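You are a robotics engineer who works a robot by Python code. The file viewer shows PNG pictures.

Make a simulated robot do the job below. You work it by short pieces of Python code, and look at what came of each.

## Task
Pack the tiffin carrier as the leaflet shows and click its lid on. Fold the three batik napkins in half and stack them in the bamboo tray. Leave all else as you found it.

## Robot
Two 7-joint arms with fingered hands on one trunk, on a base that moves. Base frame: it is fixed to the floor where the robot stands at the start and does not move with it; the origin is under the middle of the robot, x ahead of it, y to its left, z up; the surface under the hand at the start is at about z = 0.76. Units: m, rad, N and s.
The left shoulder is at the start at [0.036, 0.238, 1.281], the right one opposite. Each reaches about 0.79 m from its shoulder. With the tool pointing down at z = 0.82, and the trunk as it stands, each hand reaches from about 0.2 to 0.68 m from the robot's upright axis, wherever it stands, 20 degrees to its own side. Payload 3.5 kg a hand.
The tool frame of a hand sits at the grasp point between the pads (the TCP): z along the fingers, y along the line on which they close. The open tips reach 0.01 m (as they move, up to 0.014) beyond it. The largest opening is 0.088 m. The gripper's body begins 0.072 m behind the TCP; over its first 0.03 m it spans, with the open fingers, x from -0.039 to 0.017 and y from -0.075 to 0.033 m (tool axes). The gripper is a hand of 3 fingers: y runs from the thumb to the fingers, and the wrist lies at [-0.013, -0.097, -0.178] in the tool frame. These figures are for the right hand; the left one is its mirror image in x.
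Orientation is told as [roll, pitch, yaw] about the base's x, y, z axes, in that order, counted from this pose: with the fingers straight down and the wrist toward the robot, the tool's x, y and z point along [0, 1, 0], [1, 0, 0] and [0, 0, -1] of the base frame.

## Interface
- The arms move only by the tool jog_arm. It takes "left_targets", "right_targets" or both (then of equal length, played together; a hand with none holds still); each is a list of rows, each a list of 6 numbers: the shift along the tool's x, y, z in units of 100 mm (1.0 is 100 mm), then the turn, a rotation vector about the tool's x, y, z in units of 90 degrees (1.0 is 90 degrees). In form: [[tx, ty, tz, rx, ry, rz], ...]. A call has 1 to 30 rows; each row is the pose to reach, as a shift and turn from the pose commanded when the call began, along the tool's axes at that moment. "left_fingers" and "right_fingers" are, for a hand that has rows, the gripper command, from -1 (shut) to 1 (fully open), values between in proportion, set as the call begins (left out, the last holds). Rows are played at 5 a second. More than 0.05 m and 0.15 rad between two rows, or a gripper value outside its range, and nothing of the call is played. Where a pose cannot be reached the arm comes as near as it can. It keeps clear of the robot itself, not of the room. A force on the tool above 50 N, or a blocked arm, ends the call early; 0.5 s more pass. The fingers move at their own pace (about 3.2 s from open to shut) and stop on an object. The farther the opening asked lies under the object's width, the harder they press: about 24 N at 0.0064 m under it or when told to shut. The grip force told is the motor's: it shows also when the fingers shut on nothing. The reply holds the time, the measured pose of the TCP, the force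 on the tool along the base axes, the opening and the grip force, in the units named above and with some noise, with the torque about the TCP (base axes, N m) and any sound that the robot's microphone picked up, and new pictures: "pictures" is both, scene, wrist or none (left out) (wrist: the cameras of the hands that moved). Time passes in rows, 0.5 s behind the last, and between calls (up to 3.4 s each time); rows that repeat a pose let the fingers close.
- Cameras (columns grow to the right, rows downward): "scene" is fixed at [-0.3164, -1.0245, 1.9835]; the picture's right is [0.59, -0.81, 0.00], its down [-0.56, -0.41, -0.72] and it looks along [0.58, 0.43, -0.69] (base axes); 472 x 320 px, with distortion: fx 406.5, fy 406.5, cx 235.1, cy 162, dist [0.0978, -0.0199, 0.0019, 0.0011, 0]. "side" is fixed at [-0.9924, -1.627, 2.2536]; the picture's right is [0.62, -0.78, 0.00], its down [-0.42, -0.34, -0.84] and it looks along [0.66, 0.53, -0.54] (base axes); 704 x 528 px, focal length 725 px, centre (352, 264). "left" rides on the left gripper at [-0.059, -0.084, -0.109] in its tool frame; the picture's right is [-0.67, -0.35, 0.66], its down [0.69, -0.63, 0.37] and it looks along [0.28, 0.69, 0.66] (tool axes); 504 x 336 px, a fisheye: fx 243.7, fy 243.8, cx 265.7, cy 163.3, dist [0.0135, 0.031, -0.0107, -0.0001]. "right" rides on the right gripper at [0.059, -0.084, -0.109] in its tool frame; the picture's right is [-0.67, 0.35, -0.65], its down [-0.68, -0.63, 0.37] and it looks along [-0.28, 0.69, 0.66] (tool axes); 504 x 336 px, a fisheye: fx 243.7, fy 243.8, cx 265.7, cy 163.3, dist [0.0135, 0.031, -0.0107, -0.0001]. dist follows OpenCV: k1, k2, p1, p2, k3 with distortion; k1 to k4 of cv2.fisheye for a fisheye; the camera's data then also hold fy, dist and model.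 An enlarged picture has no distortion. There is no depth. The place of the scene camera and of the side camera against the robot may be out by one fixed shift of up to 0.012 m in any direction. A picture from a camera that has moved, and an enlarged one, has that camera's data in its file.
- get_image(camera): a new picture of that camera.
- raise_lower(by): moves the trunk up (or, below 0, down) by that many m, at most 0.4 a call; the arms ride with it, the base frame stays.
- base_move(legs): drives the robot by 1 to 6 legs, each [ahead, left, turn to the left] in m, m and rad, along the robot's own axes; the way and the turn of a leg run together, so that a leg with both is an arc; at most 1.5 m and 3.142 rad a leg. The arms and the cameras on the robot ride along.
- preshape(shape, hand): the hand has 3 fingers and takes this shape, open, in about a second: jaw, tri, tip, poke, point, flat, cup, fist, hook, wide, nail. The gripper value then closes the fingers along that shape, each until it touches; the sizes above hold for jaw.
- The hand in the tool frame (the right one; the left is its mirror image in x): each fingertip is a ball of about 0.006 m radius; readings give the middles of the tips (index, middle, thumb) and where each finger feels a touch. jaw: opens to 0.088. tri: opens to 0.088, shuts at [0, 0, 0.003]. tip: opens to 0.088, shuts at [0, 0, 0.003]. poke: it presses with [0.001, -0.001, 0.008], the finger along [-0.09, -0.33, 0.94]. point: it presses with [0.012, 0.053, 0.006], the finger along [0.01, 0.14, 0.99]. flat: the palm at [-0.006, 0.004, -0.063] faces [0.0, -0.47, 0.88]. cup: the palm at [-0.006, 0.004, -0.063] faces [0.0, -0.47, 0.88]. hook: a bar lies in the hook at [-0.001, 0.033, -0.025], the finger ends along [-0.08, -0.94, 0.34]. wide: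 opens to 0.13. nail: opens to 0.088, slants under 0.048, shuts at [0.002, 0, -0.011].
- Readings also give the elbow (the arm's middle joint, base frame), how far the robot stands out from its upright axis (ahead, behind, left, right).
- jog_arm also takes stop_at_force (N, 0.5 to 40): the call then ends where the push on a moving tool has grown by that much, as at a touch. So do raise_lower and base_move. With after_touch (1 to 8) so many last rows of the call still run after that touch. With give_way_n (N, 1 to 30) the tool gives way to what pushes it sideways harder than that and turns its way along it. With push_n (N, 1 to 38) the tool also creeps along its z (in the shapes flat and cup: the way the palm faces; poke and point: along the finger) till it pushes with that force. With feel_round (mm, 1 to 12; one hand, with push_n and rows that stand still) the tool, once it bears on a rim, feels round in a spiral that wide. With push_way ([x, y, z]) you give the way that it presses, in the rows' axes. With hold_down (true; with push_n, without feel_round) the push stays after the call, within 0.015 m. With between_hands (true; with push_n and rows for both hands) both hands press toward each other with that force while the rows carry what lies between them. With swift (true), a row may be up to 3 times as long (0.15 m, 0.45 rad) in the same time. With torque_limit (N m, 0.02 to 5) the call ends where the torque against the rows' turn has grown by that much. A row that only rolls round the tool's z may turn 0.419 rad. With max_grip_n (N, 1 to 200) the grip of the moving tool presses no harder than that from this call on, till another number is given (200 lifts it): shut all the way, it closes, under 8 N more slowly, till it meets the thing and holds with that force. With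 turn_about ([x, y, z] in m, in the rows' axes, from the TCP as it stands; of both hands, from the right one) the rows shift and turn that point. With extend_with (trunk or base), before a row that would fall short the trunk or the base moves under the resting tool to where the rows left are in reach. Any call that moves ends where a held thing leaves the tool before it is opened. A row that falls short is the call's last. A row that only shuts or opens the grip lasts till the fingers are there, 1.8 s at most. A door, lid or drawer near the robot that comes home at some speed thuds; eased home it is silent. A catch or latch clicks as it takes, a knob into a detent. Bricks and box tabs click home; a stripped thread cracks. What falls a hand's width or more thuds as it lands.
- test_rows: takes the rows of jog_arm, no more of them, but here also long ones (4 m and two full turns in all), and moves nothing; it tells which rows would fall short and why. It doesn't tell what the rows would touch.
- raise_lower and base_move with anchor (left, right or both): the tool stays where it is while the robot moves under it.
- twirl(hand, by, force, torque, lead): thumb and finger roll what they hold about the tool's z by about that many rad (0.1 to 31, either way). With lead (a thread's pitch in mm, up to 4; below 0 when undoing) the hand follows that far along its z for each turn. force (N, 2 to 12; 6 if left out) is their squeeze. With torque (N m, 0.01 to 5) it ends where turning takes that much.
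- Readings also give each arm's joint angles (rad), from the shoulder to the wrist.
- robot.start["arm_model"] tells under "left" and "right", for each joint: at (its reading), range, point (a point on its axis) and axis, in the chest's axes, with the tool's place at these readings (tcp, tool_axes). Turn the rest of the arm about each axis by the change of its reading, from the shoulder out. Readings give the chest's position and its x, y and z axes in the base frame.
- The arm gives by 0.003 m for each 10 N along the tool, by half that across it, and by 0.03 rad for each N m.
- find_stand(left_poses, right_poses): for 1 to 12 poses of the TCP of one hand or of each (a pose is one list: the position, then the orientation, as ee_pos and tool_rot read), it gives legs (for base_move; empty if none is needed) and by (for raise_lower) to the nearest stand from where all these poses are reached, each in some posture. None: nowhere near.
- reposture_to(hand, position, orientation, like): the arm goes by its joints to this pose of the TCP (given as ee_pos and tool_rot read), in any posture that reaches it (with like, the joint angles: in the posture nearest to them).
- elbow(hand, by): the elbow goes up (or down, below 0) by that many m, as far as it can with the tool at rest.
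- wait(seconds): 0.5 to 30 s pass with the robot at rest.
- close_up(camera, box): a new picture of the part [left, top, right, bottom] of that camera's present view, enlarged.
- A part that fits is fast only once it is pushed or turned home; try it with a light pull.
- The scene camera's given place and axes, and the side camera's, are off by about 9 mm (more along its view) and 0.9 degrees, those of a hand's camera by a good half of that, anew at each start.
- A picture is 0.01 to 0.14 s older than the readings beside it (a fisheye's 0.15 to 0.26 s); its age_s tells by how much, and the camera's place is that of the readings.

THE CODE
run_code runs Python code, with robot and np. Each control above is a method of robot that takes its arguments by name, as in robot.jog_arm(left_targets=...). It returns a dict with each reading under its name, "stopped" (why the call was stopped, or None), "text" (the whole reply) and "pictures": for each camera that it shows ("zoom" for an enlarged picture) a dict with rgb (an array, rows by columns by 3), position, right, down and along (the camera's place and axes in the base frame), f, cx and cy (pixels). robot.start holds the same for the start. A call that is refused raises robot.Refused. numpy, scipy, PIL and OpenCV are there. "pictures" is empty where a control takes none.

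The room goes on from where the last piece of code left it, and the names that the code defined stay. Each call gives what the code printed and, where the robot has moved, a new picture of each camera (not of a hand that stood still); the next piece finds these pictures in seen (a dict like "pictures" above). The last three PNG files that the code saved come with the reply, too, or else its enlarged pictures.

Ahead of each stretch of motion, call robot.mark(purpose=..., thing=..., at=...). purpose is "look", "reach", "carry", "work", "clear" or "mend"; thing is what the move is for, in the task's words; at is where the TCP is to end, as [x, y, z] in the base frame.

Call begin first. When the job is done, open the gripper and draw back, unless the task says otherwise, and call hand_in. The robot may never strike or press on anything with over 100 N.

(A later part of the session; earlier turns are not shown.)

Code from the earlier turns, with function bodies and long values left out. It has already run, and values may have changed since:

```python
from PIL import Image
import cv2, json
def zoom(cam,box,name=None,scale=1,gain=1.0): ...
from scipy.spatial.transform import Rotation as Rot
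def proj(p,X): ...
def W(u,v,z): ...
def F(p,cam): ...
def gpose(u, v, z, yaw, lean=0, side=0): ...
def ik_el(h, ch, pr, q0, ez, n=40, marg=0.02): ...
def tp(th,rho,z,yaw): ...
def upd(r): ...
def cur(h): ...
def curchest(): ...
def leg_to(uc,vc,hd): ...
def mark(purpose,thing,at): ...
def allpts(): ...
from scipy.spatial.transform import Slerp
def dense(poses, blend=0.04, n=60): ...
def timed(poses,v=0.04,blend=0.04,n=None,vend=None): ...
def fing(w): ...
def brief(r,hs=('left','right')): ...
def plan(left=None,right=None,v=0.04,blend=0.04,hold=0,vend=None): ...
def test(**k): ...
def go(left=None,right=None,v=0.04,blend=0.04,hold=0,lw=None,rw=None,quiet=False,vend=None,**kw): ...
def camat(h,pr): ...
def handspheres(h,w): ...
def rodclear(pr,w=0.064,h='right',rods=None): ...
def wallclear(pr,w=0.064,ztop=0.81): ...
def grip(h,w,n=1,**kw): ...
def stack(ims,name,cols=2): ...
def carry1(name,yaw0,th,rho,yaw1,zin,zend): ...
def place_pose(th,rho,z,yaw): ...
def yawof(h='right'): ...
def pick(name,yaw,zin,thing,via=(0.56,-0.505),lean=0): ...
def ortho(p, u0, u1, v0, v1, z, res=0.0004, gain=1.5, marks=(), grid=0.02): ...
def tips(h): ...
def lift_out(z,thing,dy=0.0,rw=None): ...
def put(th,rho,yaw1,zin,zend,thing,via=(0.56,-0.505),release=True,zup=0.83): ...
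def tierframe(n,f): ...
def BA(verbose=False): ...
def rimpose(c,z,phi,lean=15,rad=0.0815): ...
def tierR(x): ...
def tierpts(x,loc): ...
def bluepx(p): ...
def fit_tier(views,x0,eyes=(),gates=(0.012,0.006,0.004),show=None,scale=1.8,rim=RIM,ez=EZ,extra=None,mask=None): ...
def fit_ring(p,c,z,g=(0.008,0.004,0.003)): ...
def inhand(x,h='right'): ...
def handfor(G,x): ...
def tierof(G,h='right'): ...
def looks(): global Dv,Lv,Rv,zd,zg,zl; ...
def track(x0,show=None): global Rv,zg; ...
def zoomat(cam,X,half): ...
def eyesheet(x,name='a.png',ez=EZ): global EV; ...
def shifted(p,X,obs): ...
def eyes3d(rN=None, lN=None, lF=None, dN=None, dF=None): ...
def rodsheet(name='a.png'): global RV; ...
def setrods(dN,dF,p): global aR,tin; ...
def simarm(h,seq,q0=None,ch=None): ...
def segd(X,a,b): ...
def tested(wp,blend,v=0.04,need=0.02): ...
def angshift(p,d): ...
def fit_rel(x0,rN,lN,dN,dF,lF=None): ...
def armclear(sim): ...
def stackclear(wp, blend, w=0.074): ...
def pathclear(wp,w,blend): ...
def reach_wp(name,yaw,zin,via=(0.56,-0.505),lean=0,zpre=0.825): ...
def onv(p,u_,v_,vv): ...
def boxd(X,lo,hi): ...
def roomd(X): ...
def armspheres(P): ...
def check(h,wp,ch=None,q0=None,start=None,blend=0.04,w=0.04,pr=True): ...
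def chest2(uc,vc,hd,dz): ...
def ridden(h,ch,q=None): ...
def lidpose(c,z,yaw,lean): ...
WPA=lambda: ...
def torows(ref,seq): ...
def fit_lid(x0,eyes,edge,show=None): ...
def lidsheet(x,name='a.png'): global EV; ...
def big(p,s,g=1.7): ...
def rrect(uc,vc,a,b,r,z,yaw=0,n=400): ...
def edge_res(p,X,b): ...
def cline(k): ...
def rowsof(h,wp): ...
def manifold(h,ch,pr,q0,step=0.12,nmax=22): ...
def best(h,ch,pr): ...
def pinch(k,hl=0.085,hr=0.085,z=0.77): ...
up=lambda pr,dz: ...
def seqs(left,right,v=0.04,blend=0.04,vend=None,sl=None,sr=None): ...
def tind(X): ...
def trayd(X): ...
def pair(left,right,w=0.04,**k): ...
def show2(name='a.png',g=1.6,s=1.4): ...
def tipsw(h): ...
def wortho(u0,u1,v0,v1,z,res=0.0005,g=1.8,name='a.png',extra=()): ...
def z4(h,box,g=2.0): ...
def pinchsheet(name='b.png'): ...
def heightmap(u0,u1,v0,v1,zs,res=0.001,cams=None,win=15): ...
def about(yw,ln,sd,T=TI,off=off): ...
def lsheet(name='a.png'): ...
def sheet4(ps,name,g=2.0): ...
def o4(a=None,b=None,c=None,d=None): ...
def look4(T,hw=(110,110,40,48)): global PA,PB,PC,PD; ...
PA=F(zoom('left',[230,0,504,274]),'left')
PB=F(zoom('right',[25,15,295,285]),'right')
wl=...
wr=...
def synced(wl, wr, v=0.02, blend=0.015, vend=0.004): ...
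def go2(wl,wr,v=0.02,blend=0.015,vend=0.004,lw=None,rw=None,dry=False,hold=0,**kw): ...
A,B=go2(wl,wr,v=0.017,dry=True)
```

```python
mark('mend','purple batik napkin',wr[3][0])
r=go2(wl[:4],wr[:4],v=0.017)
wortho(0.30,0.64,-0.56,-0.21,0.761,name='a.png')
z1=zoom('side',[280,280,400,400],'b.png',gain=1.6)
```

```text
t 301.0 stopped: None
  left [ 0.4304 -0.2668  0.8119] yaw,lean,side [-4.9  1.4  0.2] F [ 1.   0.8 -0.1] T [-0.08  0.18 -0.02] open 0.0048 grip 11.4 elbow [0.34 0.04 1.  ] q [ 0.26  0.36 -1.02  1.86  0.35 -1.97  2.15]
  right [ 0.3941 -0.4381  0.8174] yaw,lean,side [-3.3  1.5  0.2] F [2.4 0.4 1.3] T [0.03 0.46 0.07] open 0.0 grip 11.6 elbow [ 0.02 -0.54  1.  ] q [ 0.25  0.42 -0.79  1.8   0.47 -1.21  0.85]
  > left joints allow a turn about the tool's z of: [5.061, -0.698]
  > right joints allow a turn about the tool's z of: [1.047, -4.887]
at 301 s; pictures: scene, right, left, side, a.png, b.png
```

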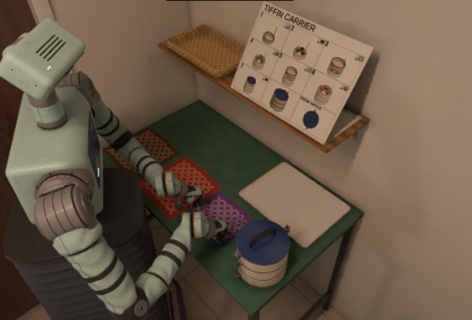

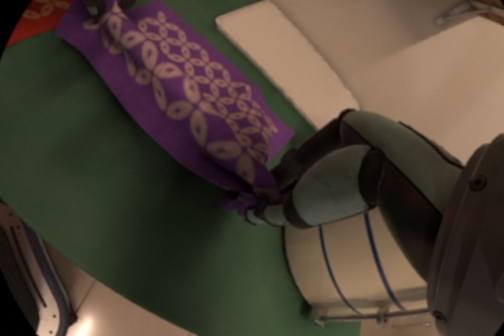

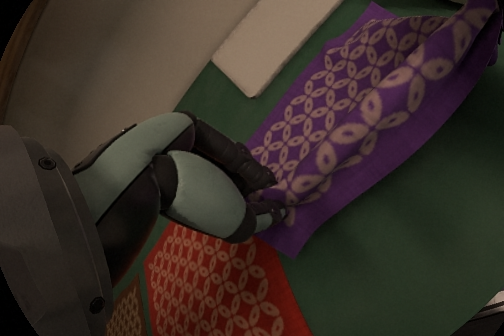

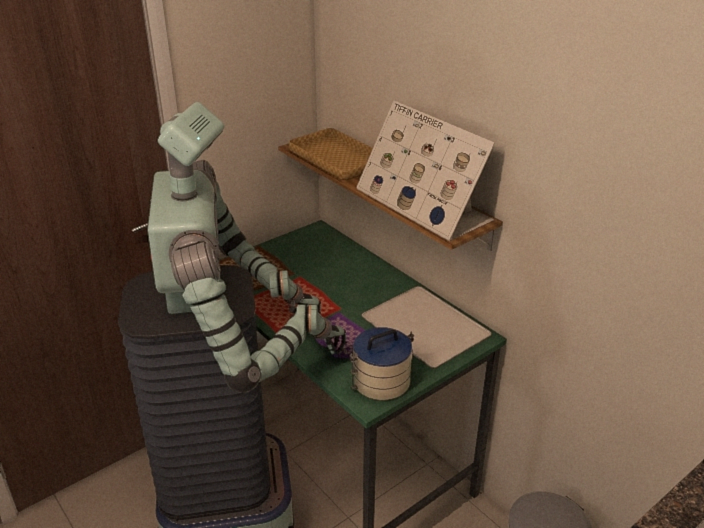

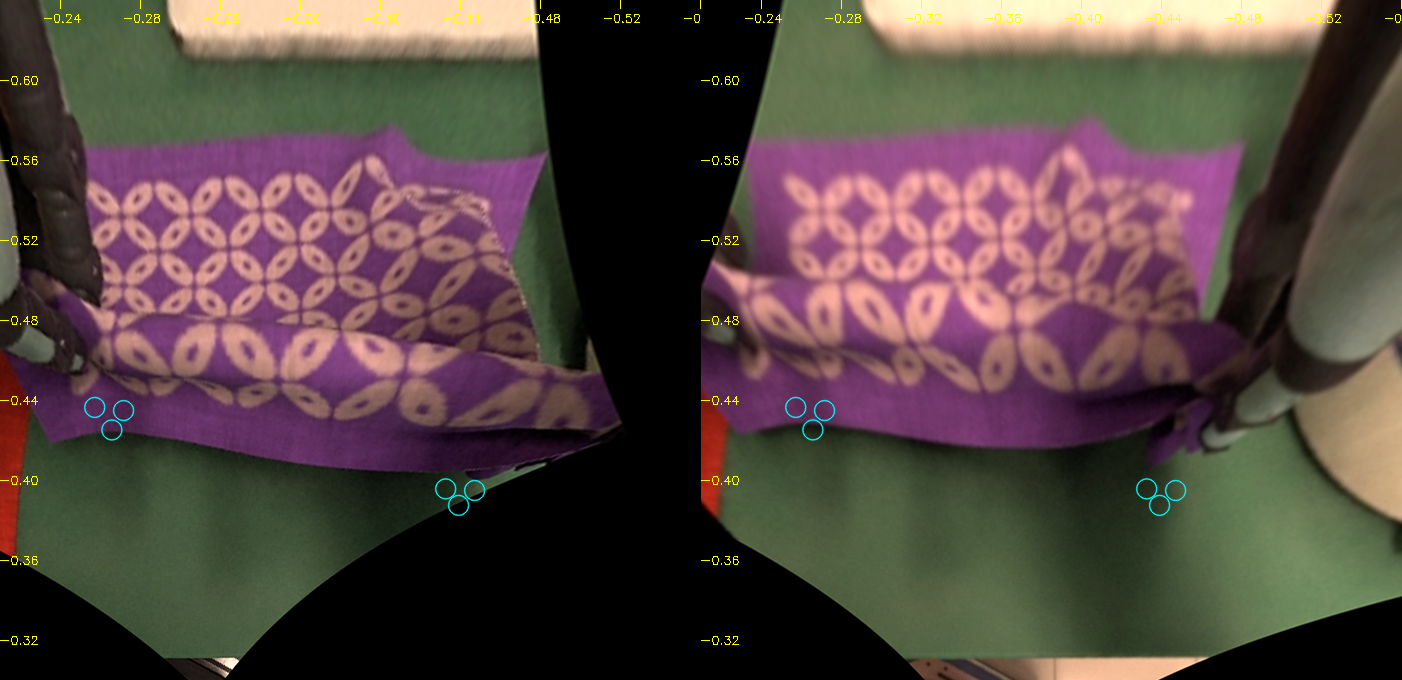

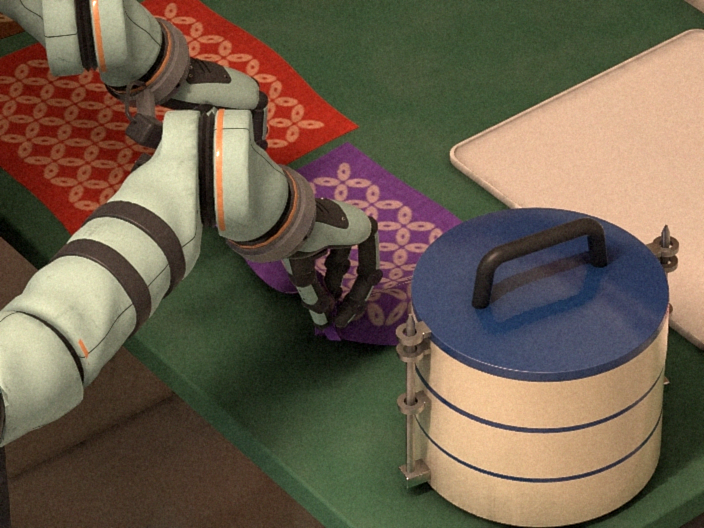

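```python
look4(W(0.49,-0.44,0.775),(75,75,24,28))
```

```text
at 301 s; pictures: a.png, b.png
```

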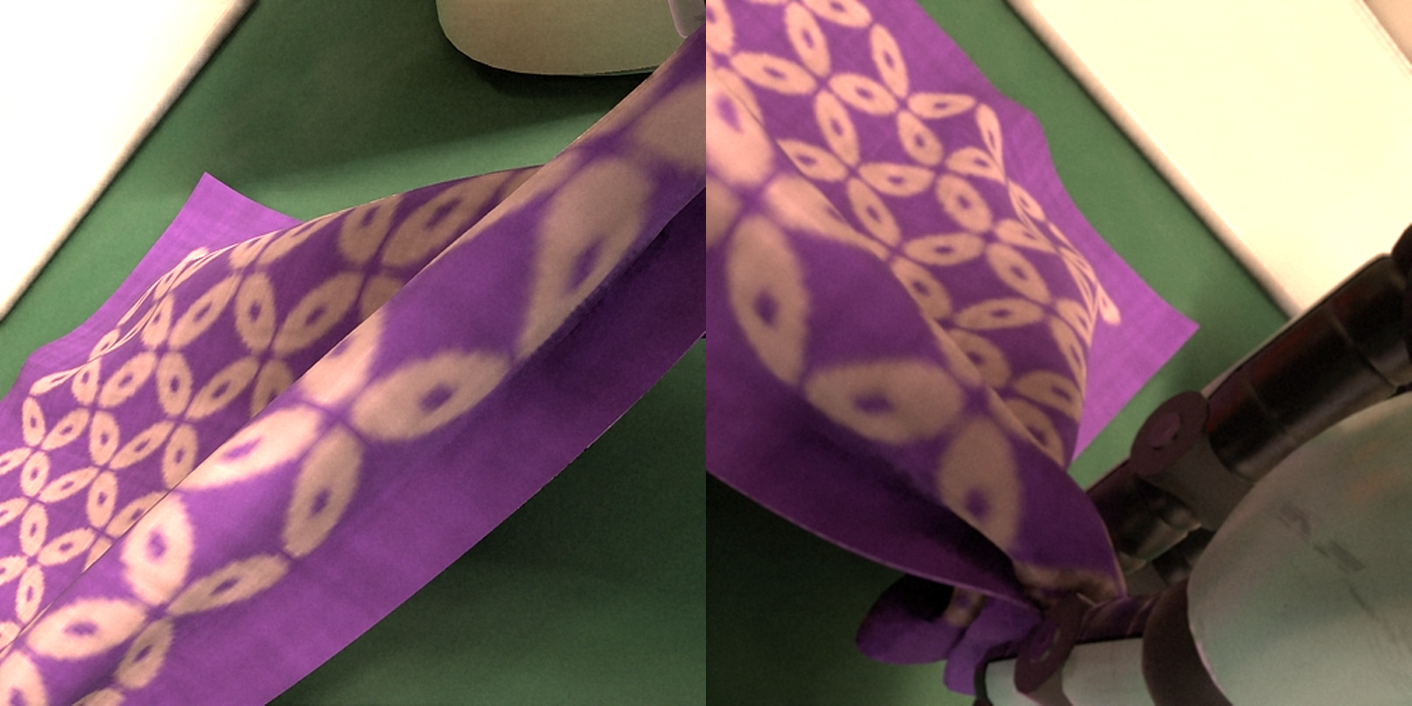

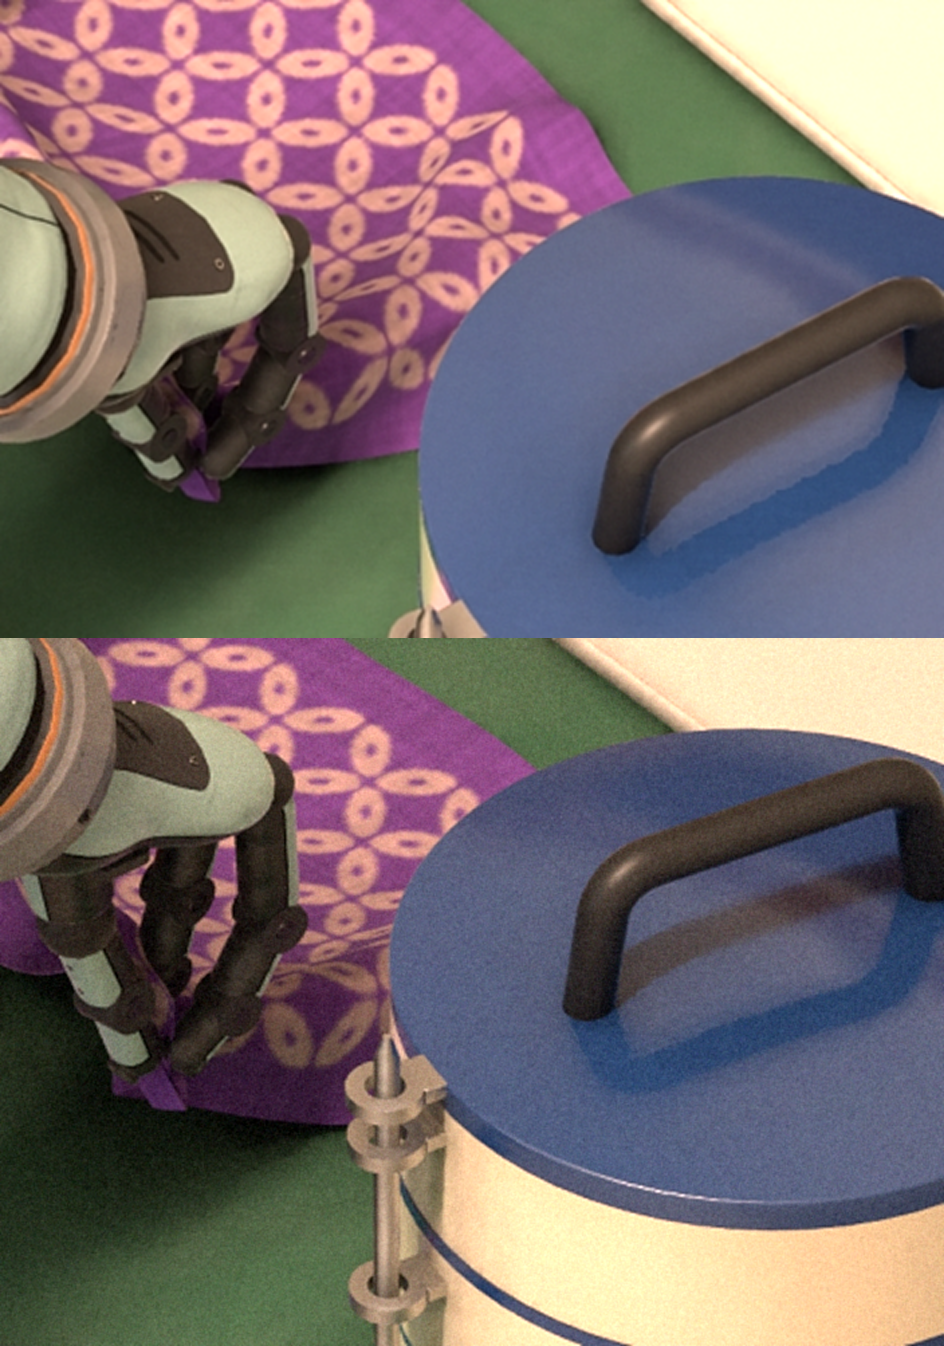

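```python
wl=[gpose(0.421,-0.277,0.80,-5,1.5),gpose(0.421,-0.281,0.773,-5,1.5)]
wr=[gpose(0.382,-0.451,0.803,-4,1.5),gpose(0.380,-0.457,0.778,-4,1.5)]
pair(wl,wr,w=0.03,v=0.01,blend=0.01)
mark('mend','purple batik napkin',wr[-1][0])
r=go2(wl,wr,v=0.009,blend=0.006)
wortho(0.30,0.64,-0.56,-0.21,0.761,name='a.png')
z1=zoom('side',[280,280,400,400],'b.png',gain=1.6)
```

```text
6 rows; min gap hands,tiffin,tray [0.024 0.028 0.538] at rows [0 5 0]
t 302.6 stopped: None
  left [ 0.4204 -0.2811  0.7737] yaw,lean,side [-5.3  1.7 -0.1] F [0.4 0.1 2.8] T [-0.01  0.1  -0.02] open 0.0048 grip 12.0 elbow [0.34 0.03 0.99] q [ 0.29  0.32 -1.1   1.69  0.27 -1.84  2.19]
  right [ 0.3804 -0.4567  0.778 ] yaw,lean,side [-3.8  1.4  0.2] F [0.7 1.4 4.4] T [-0.03  0.37  0.18] open 0.0 grip 11.9 elbow [ 0.01 -0.55  1.  ] q [ 0.23  0.46 -0.81  1.69  0.41 -1.03  0.81]
  > left joints allow a turn about the tool's z of: [5.236, -0.698]
  > right joints allow a turn about the tool's z of: [1.047, -0.873]
at 303 s; pictures: scene, right, left, side, a.png, b.png
```

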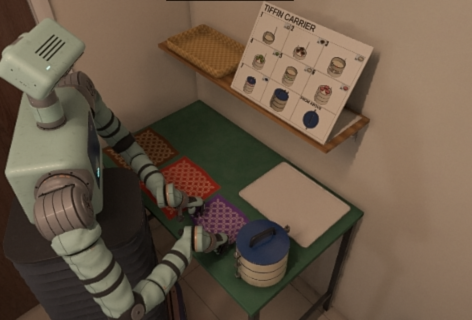

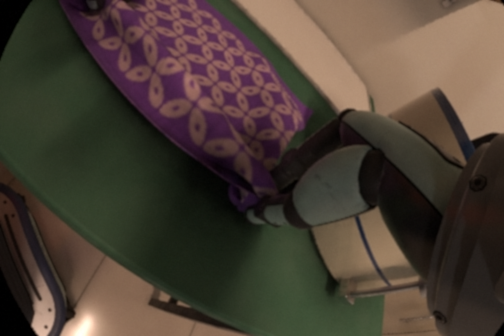

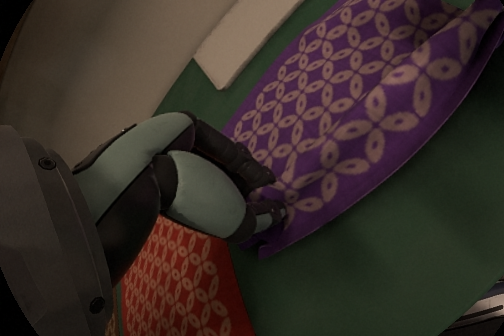

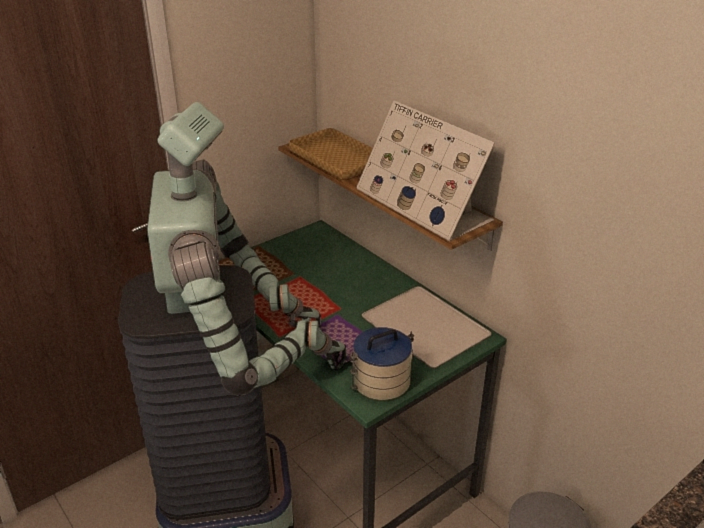

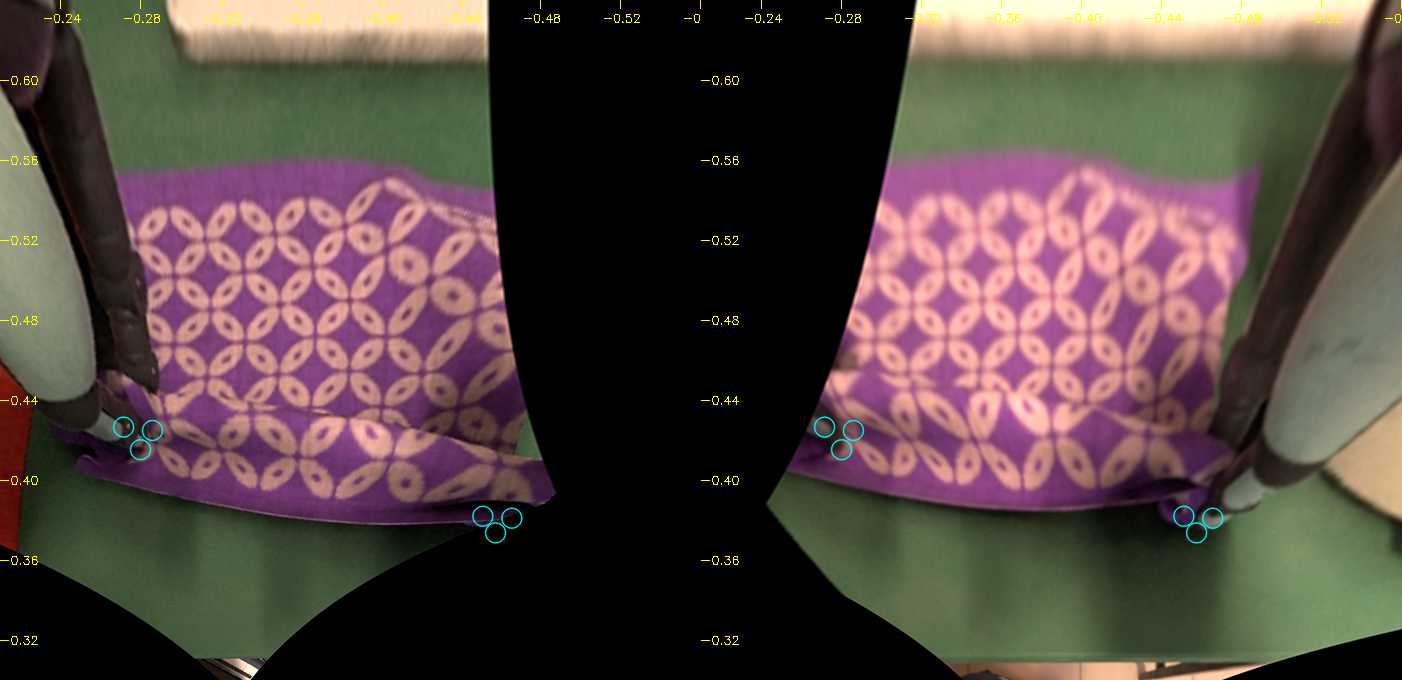

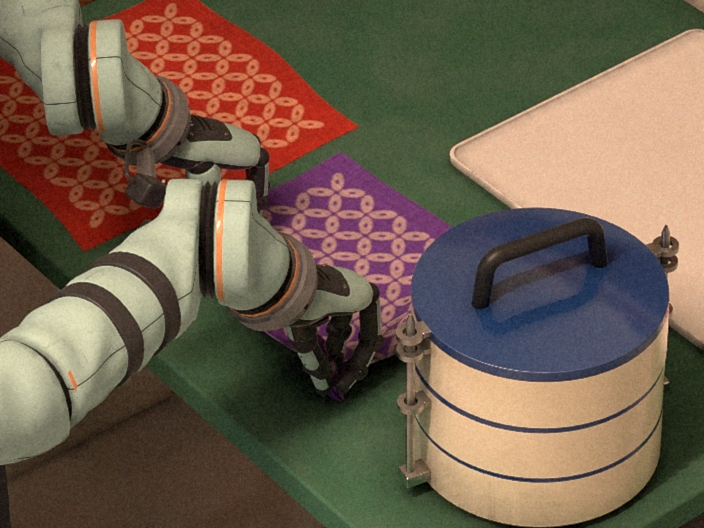

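```python
n=11
lt=[[0,-0.30*min(1,(i+1)/n),0,0,0,0] for i in range(n)]
rt=[[0,-0.20*min(1,(i+1)/7.5),0,0,0,0] for i in range(n)]
mark('mend','purple batik napkin',W(0.36,-0.455,0.772))
r=upd(robot.jog_arm(left_targets=lt,right_targets=rt,left_fingers=fing(0.062),right_fingers=fing(0.04),push_n=4)); brief(r)
wortho(0.30,0.64,-0.56,-0.21,0.761,name='a.png')
z1=zoom('side',[280,280,400,400],'b.png',gain=1.6)
```

```text
t 305.2 stopped: None
  left [ 0.3918 -0.2785  0.7701] yaw,lean,side [-5.3  1.7 -0.1] F [ 2.1 -0.1  3.1] T [0.16 0.28 0.08] open 0.062 grip 0.1 elbow [0.31 0.03 0.99] q [ 0.23  0.29 -1.13  1.71  0.22 -1.88  2.22]
  right [ 0.36   -0.4555  0.7714] yaw,lean,side [-3.8  1.4  0.2] F [2.9 0.3 0.9] T [ 0.14  0.46 -0.06] open 0.0405 grip 0.1 elbow [-0.01 -0.54  1.  ] q [ 0.17  0.49 -0.82  1.73  0.37 -1.01  0.82]
  > left_touch: [-, -, [-0.0031, -0.0414, 0.009]]
  > left joints allow a turn about the tool's z of: [4.712, -0.698]
  > right joints allow a turn about the tool's z of: [1.047, -0.873]
at 305 s; pictures: scene, right, left, side, a.png, b.png
```

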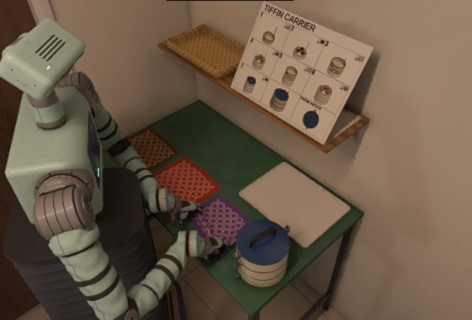

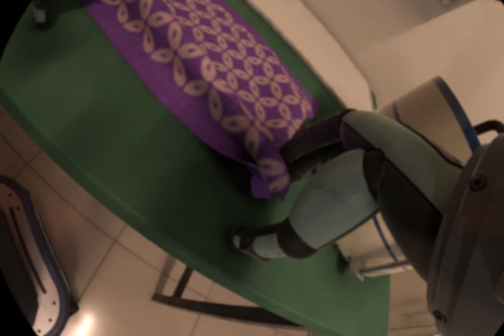

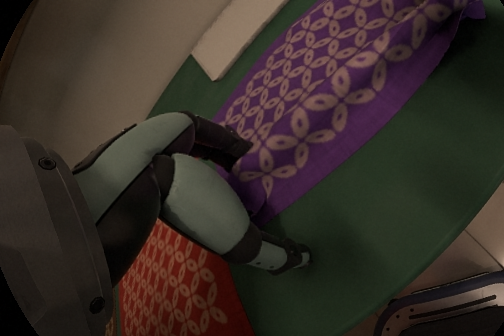

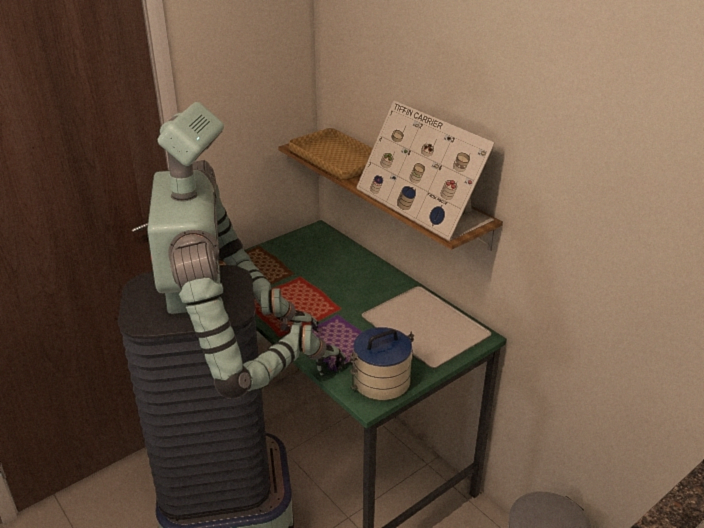

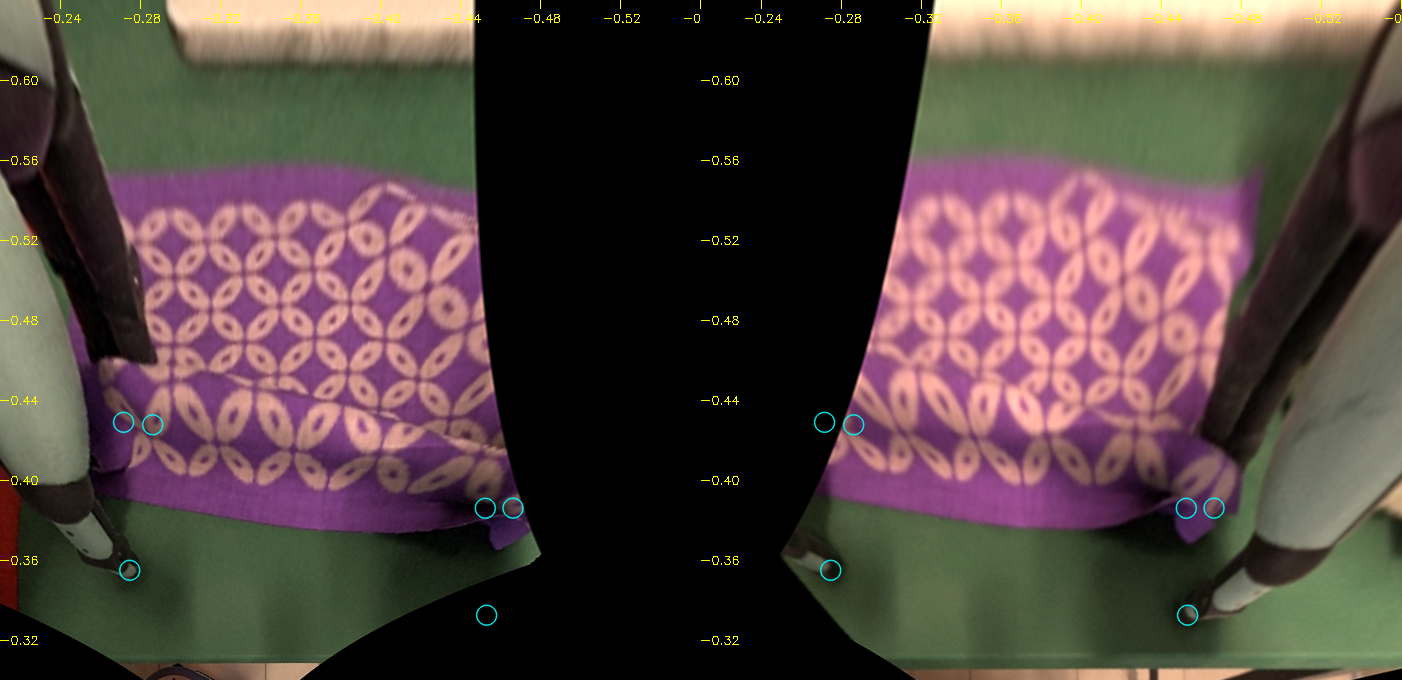

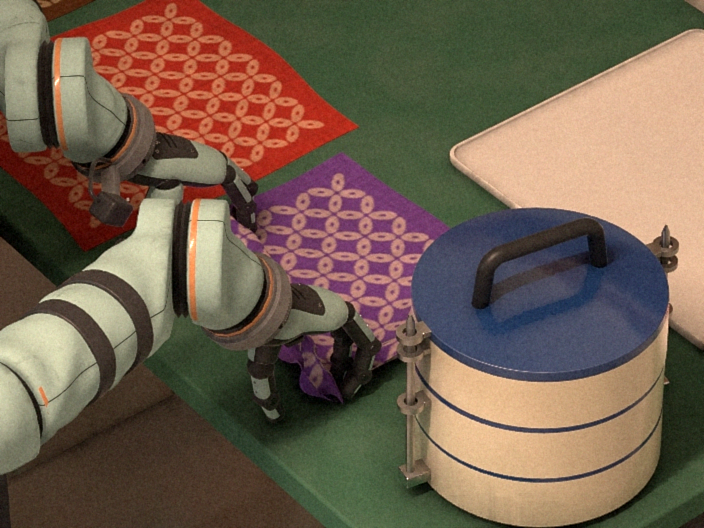

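```python
def tipat(u,v,z,yaw,lean,y):
    R=gpose(0,0,0,yaw,lean)[1]; return W(u,v,z)-R@np.array([0,y,0.003]),R
wl=[tipat(0.420,-0.281,0.7695,-5,-9,0.037),tipat(0.362,-0.276,0.7695,-5,-12,0.037)]
wr=[tipat(0.383,-0.457,0.7695,-4,-7,0.026),tipat(0.345,-0.455,0.7695,-4,-10,0.026)]
check('left',wl,blend=0.005); check('right',wr,blend=0.005); pair(wl,wr,w=0.06,v=0.01,blend=0.005)
A,B=go2(wl,wr,v=0.01,blend=0.005,dry=True)
```

```text
left arm {} hand {'table': 0.001} err 0.0002 margin 0.63(j2) |q6|min 1.88 q [ 0.12  0.23 -1.06  1.82  0.41 -2.    2.16] elbow [0.28 0.03 0.98]
right arm {'tiffin': 0.074} hand {'table': 0.002, 'tiffin': 0.022} err 0.0001 margin 0.70(j4) |q6|min 1.03 q [ 0.18  0.52 -0.81  1.81  0.6  -1.29  0.85] elbow [-0.02 -0.55  1.01]
12 rows; min gap hands,tiffin,tray [0.023 0.034 0.568] at rows [8 5 5]
13 rows; span 0.179 0.18
every row is in reach
at 305 s; pictures: scene, side
```

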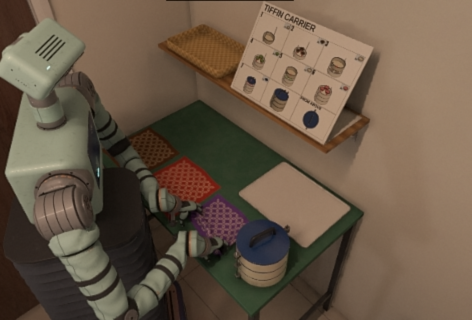

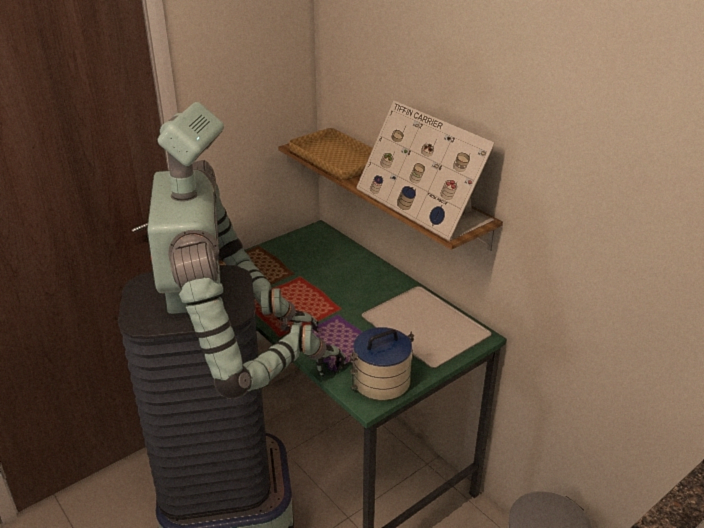

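```python
mark('mend','purple batik napkin',wr[-1][0])
r=go2(wl,wr,v=0.01,blend=0.005)
wortho(0.28,0.62,-0.56,-0.21,0.761,name='a.png')
z1=zoom('side',[280,280,400,400],'b.png',gain=1.6)
```

```text
t 308.4 stopped: None
  left [ 0.3253 -0.2726  0.7785] yaw,lean,side [ -4.9 -11.9   0.2] F [1.1 0.5 0.2] T [-0.04  0.05 -0.04] open 0.0631 grip 0.0 elbow [0.28 0.03 0.98] q [ 0.11  0.23 -1.06  1.82  0.4  -2.    2.16]
  right [ 0.3205 -0.4535  0.7768] yaw,lean,side [-4.3 -9.9 -0.2] F [ 1.3 -0.9 -0.1] T [0.19 0.17 0.09] open 0.0405 grip 0.0 elbow [-0.02 -0.55  1.01] q [ 0.17  0.51 -0.8   1.82  0.59 -1.31  0.86]
  > left joints allow a turn about the tool's z of: [4.363, -0.524]
  > right joints allow a turn about the tool's z of: [1.047, -4.887]
at 308 s; pictures: scene, right, left, side, a.png, b.png
```

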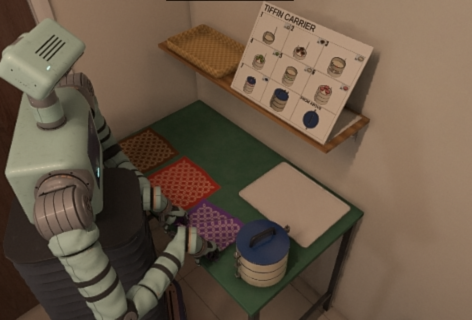

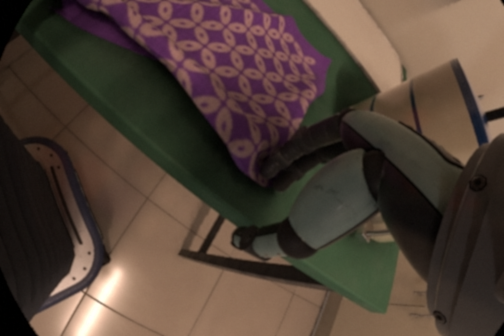

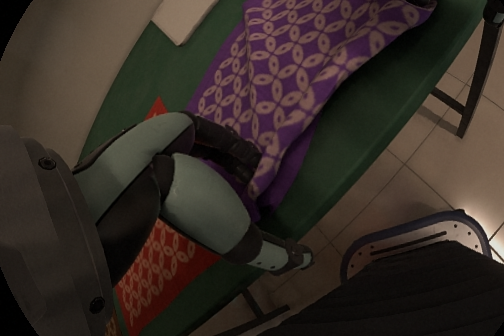

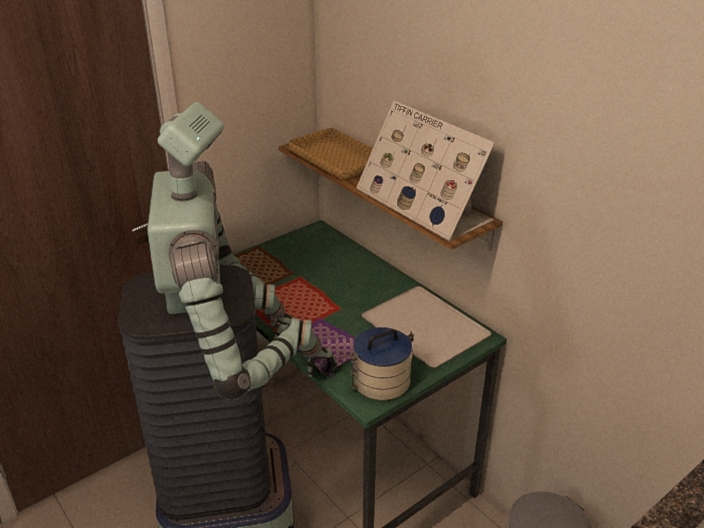

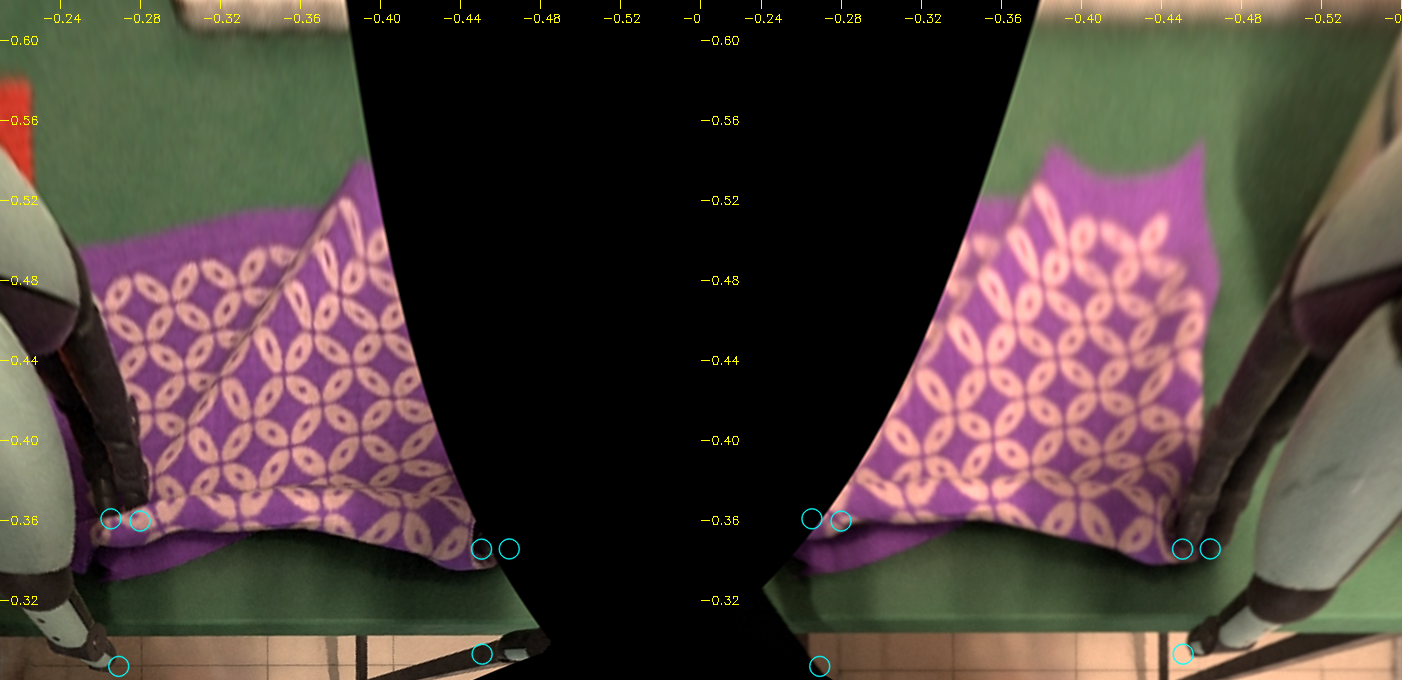

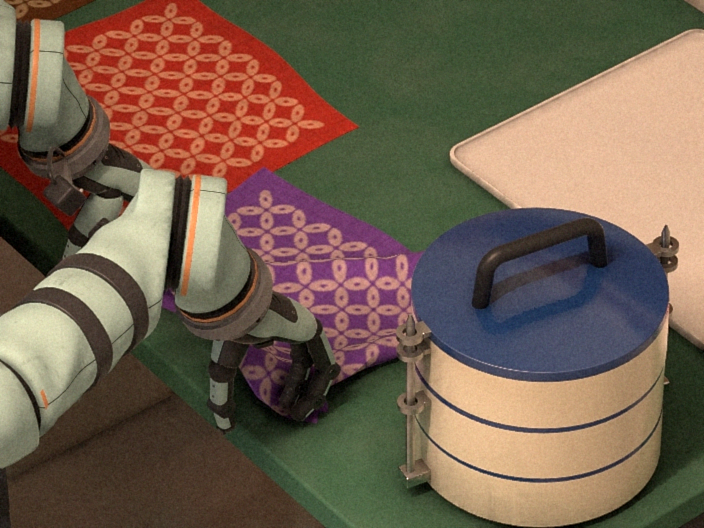

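```python
look4(W(0.40,-0.36,0.77),(150,150,36,42))
```

```text
at 308 s; pictures: a.png, b.png
```

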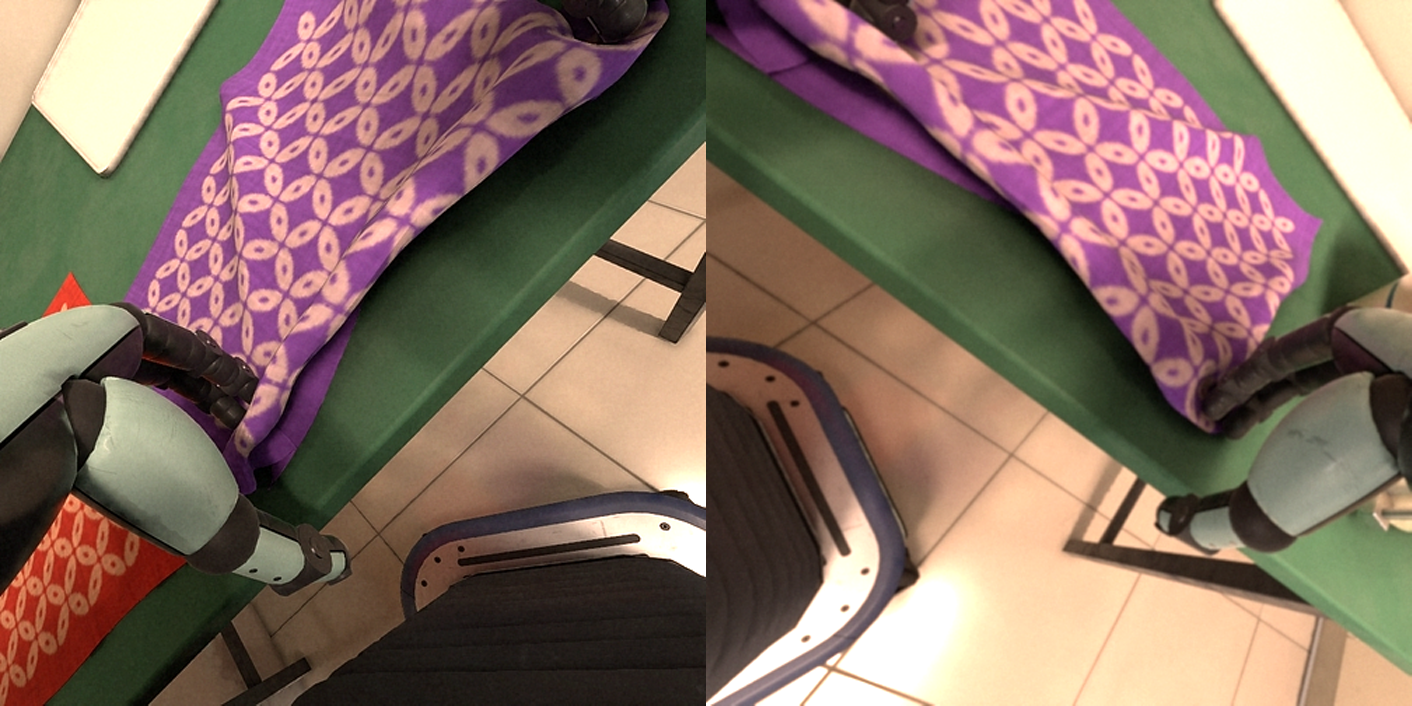

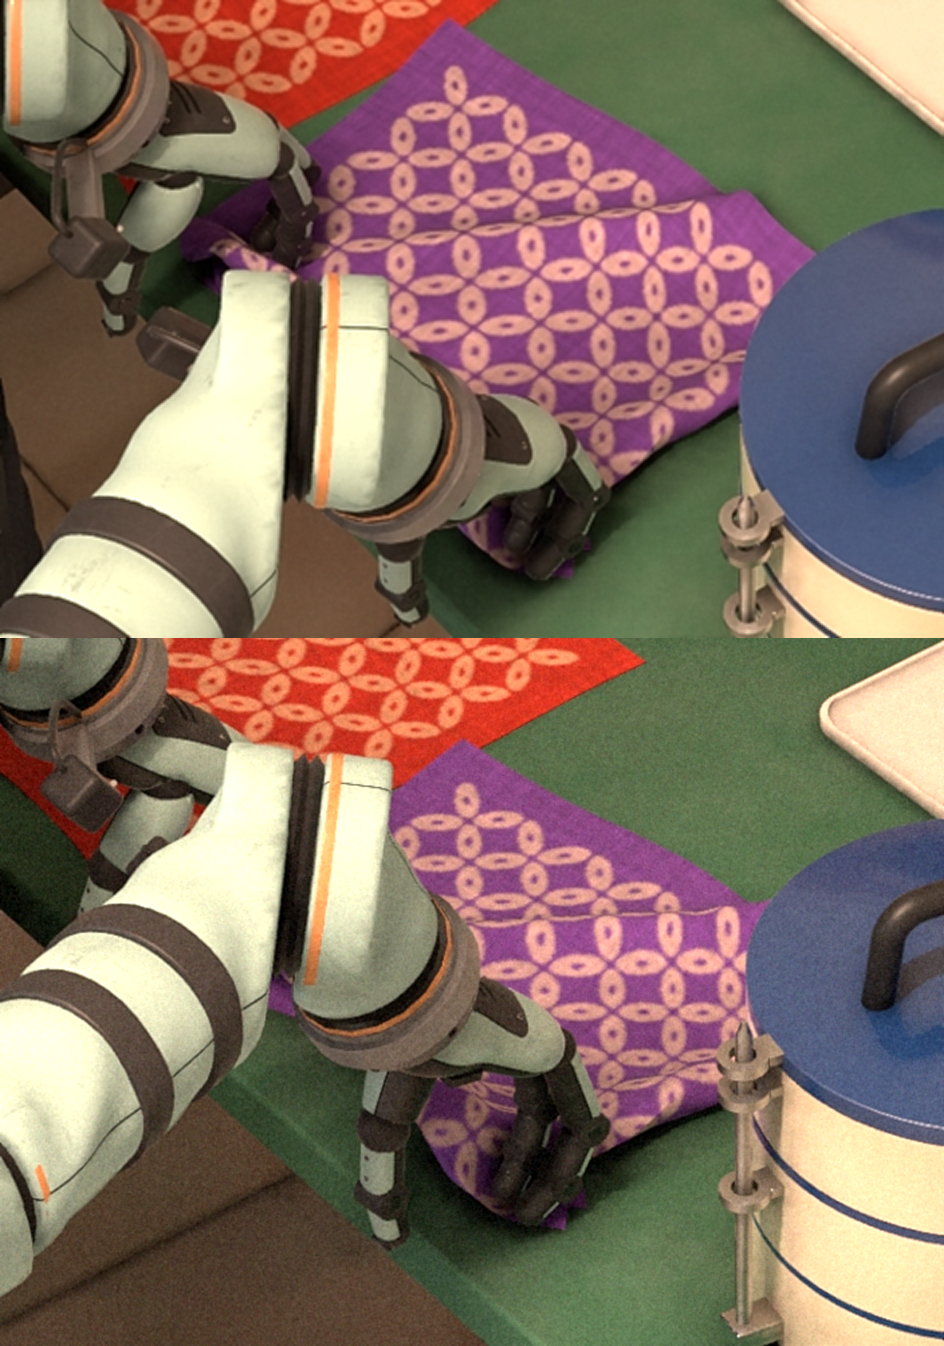

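```python
TL=W(0.352,-0.275,0.772); TR=W(0.342,-0.452,0.772)
Q=[zoomat('left',[TL],60),zoomat('right',[TL],45),zoomat('right',[TR],50),zoomat('left',[TR],45)]
ims=[big(p,1.25,2.4) for p in Q]
def cross(im,p,X,s,col=(0,255,255)):
    for x,y in proj(p,np.atleast_2d(X))*s-0.5:
        if abs(x)<3000 and abs(y)<3000: cv2.circle(im,(int(x*16),int(y*16)),40,col,-1,cv2.LINE_AA,4)
Image.fromarray(np.vstack([np.hstack(ims[:2]),np.hstack(ims[2:])])).save('a.png')
print(tipsw('left'),tipsw('right'))
```

```text
[[ 0.3597 -0.2798  0.7671]
 [ 0.3608 -0.2652  0.767 ]
 [ 0.2871 -0.2691  0.783 ]] [[ 0.3457 -0.4506  0.7695]
 [ 0.3458 -0.4644  0.7699]
 [ 0.2932 -0.4508  0.7796]]
at 308 s; pictures: a.png
```

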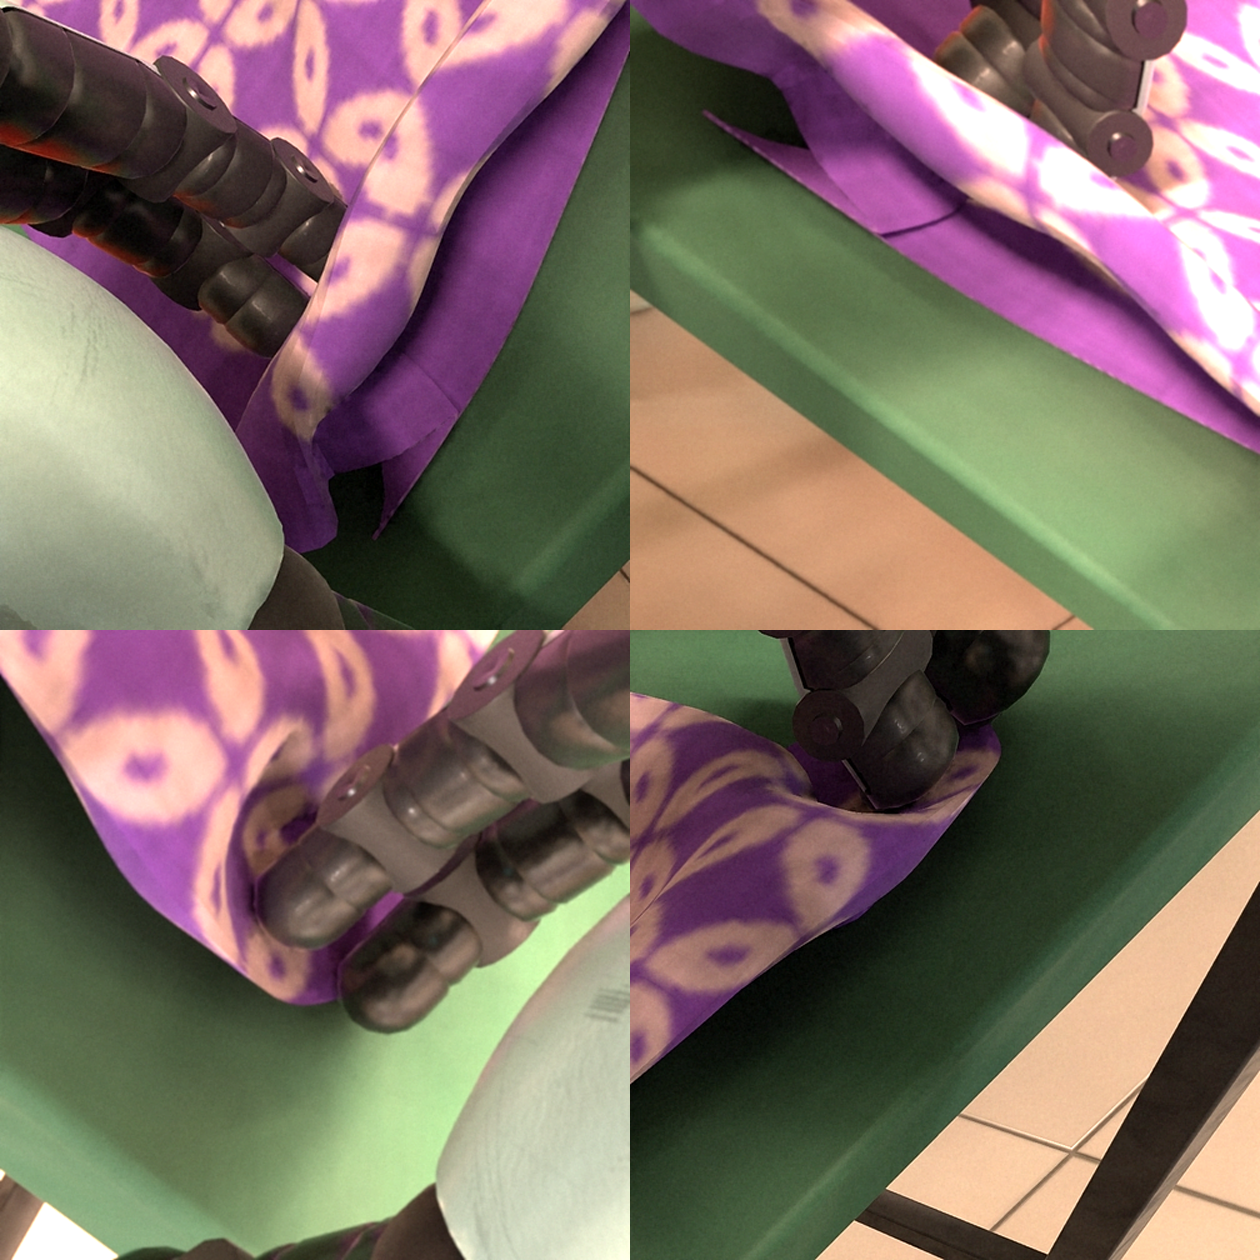

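```python
def closing_rows(h,end,n,ntot):
    s=cur(h); sl=Slerp([0,1],Rot.from_matrix(np.array([s[1],end[1]]))); out=[]
    for i in range(ntot):
        t=min(1,(i+1)/n); out.append((s[0]+(end[0]-s[0])*t,sl(t).as_matrix()))
    return out
EL=gpose(0.356,-0.276,0.781,-5,0); ER=gpose(0.341,-0.453,0.7738,-4,0)
A=closing_rows('left',EL,11,12); B=closing_rows('right',ER,7,12)
A=[(p+np.array([0,0,0.004*np.sin(np.pi*min(1,(i+1)/11))]),R) for i,(p,R) in enumerate(A)]
print(robot.test_rows(left_targets=torows(cur('left'),A),right_targets=torows(cur('right'),B))['text'].split('\n')[0])
mark('mend','purple batik napkin',ER[0])
r=upd(robot.jog_arm(left_targets=torows(cur('left'),A),right_targets=torows(cur('right'),B),left_fingers=-1,right_fingers=-1,max_grip_n=12)); brief(r)
def pinch4(name='a.png',hw=(60,45)):
    TL=cur('left')[0]; TR=cur('right')[0]
    Q=[zoomat('left',[TL],hw[0]),zoomat('right',[TL],hw[1]),zoomat('right',[TR],hw[0]),zoomat('left',[TR],hw[1])]
    ims=[big(p,1.2,2.2) for p in Q]
    Image.fromarray(np.vstack([np.hstack(ims[:2]),np.hstack(ims[2:])])).save(name)
pinch4()
```

```text
every row is in reach
t 311.3 stopped: None
  left [ 0.3564 -0.2757  0.7817] yaw,lean,side [-4.9 -0.1 -0.2] F [0.1 0.7 0.5] T [ 0.   -0.02 -0.02] open 0.0 grip 10.8 elbow [0.29 0.03 0.98] q [ 0.16  0.26 -1.14  1.79  0.22 -1.98  2.24]
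  right [ 0.3402 -0.4526  0.7736] yaw,lean,side [-3.7 -0.1 -0. ] F [-0.4 -0.1  0. ] T [-0.02  0.09  0.01] open 0.0 grip 11.8 elbow [-0.03 -0.54  1.  ] q [ 0.13  0.51 -0.81  1.8   0.39 -1.06  0.82]
  > left joints allow a turn about the tool's z of: [4.363, -0.524]
  > right joints allow a turn about the tool's z of: [1.047, -0.873]
at 312 s; pictures: scene, right, left, side, a.png
```

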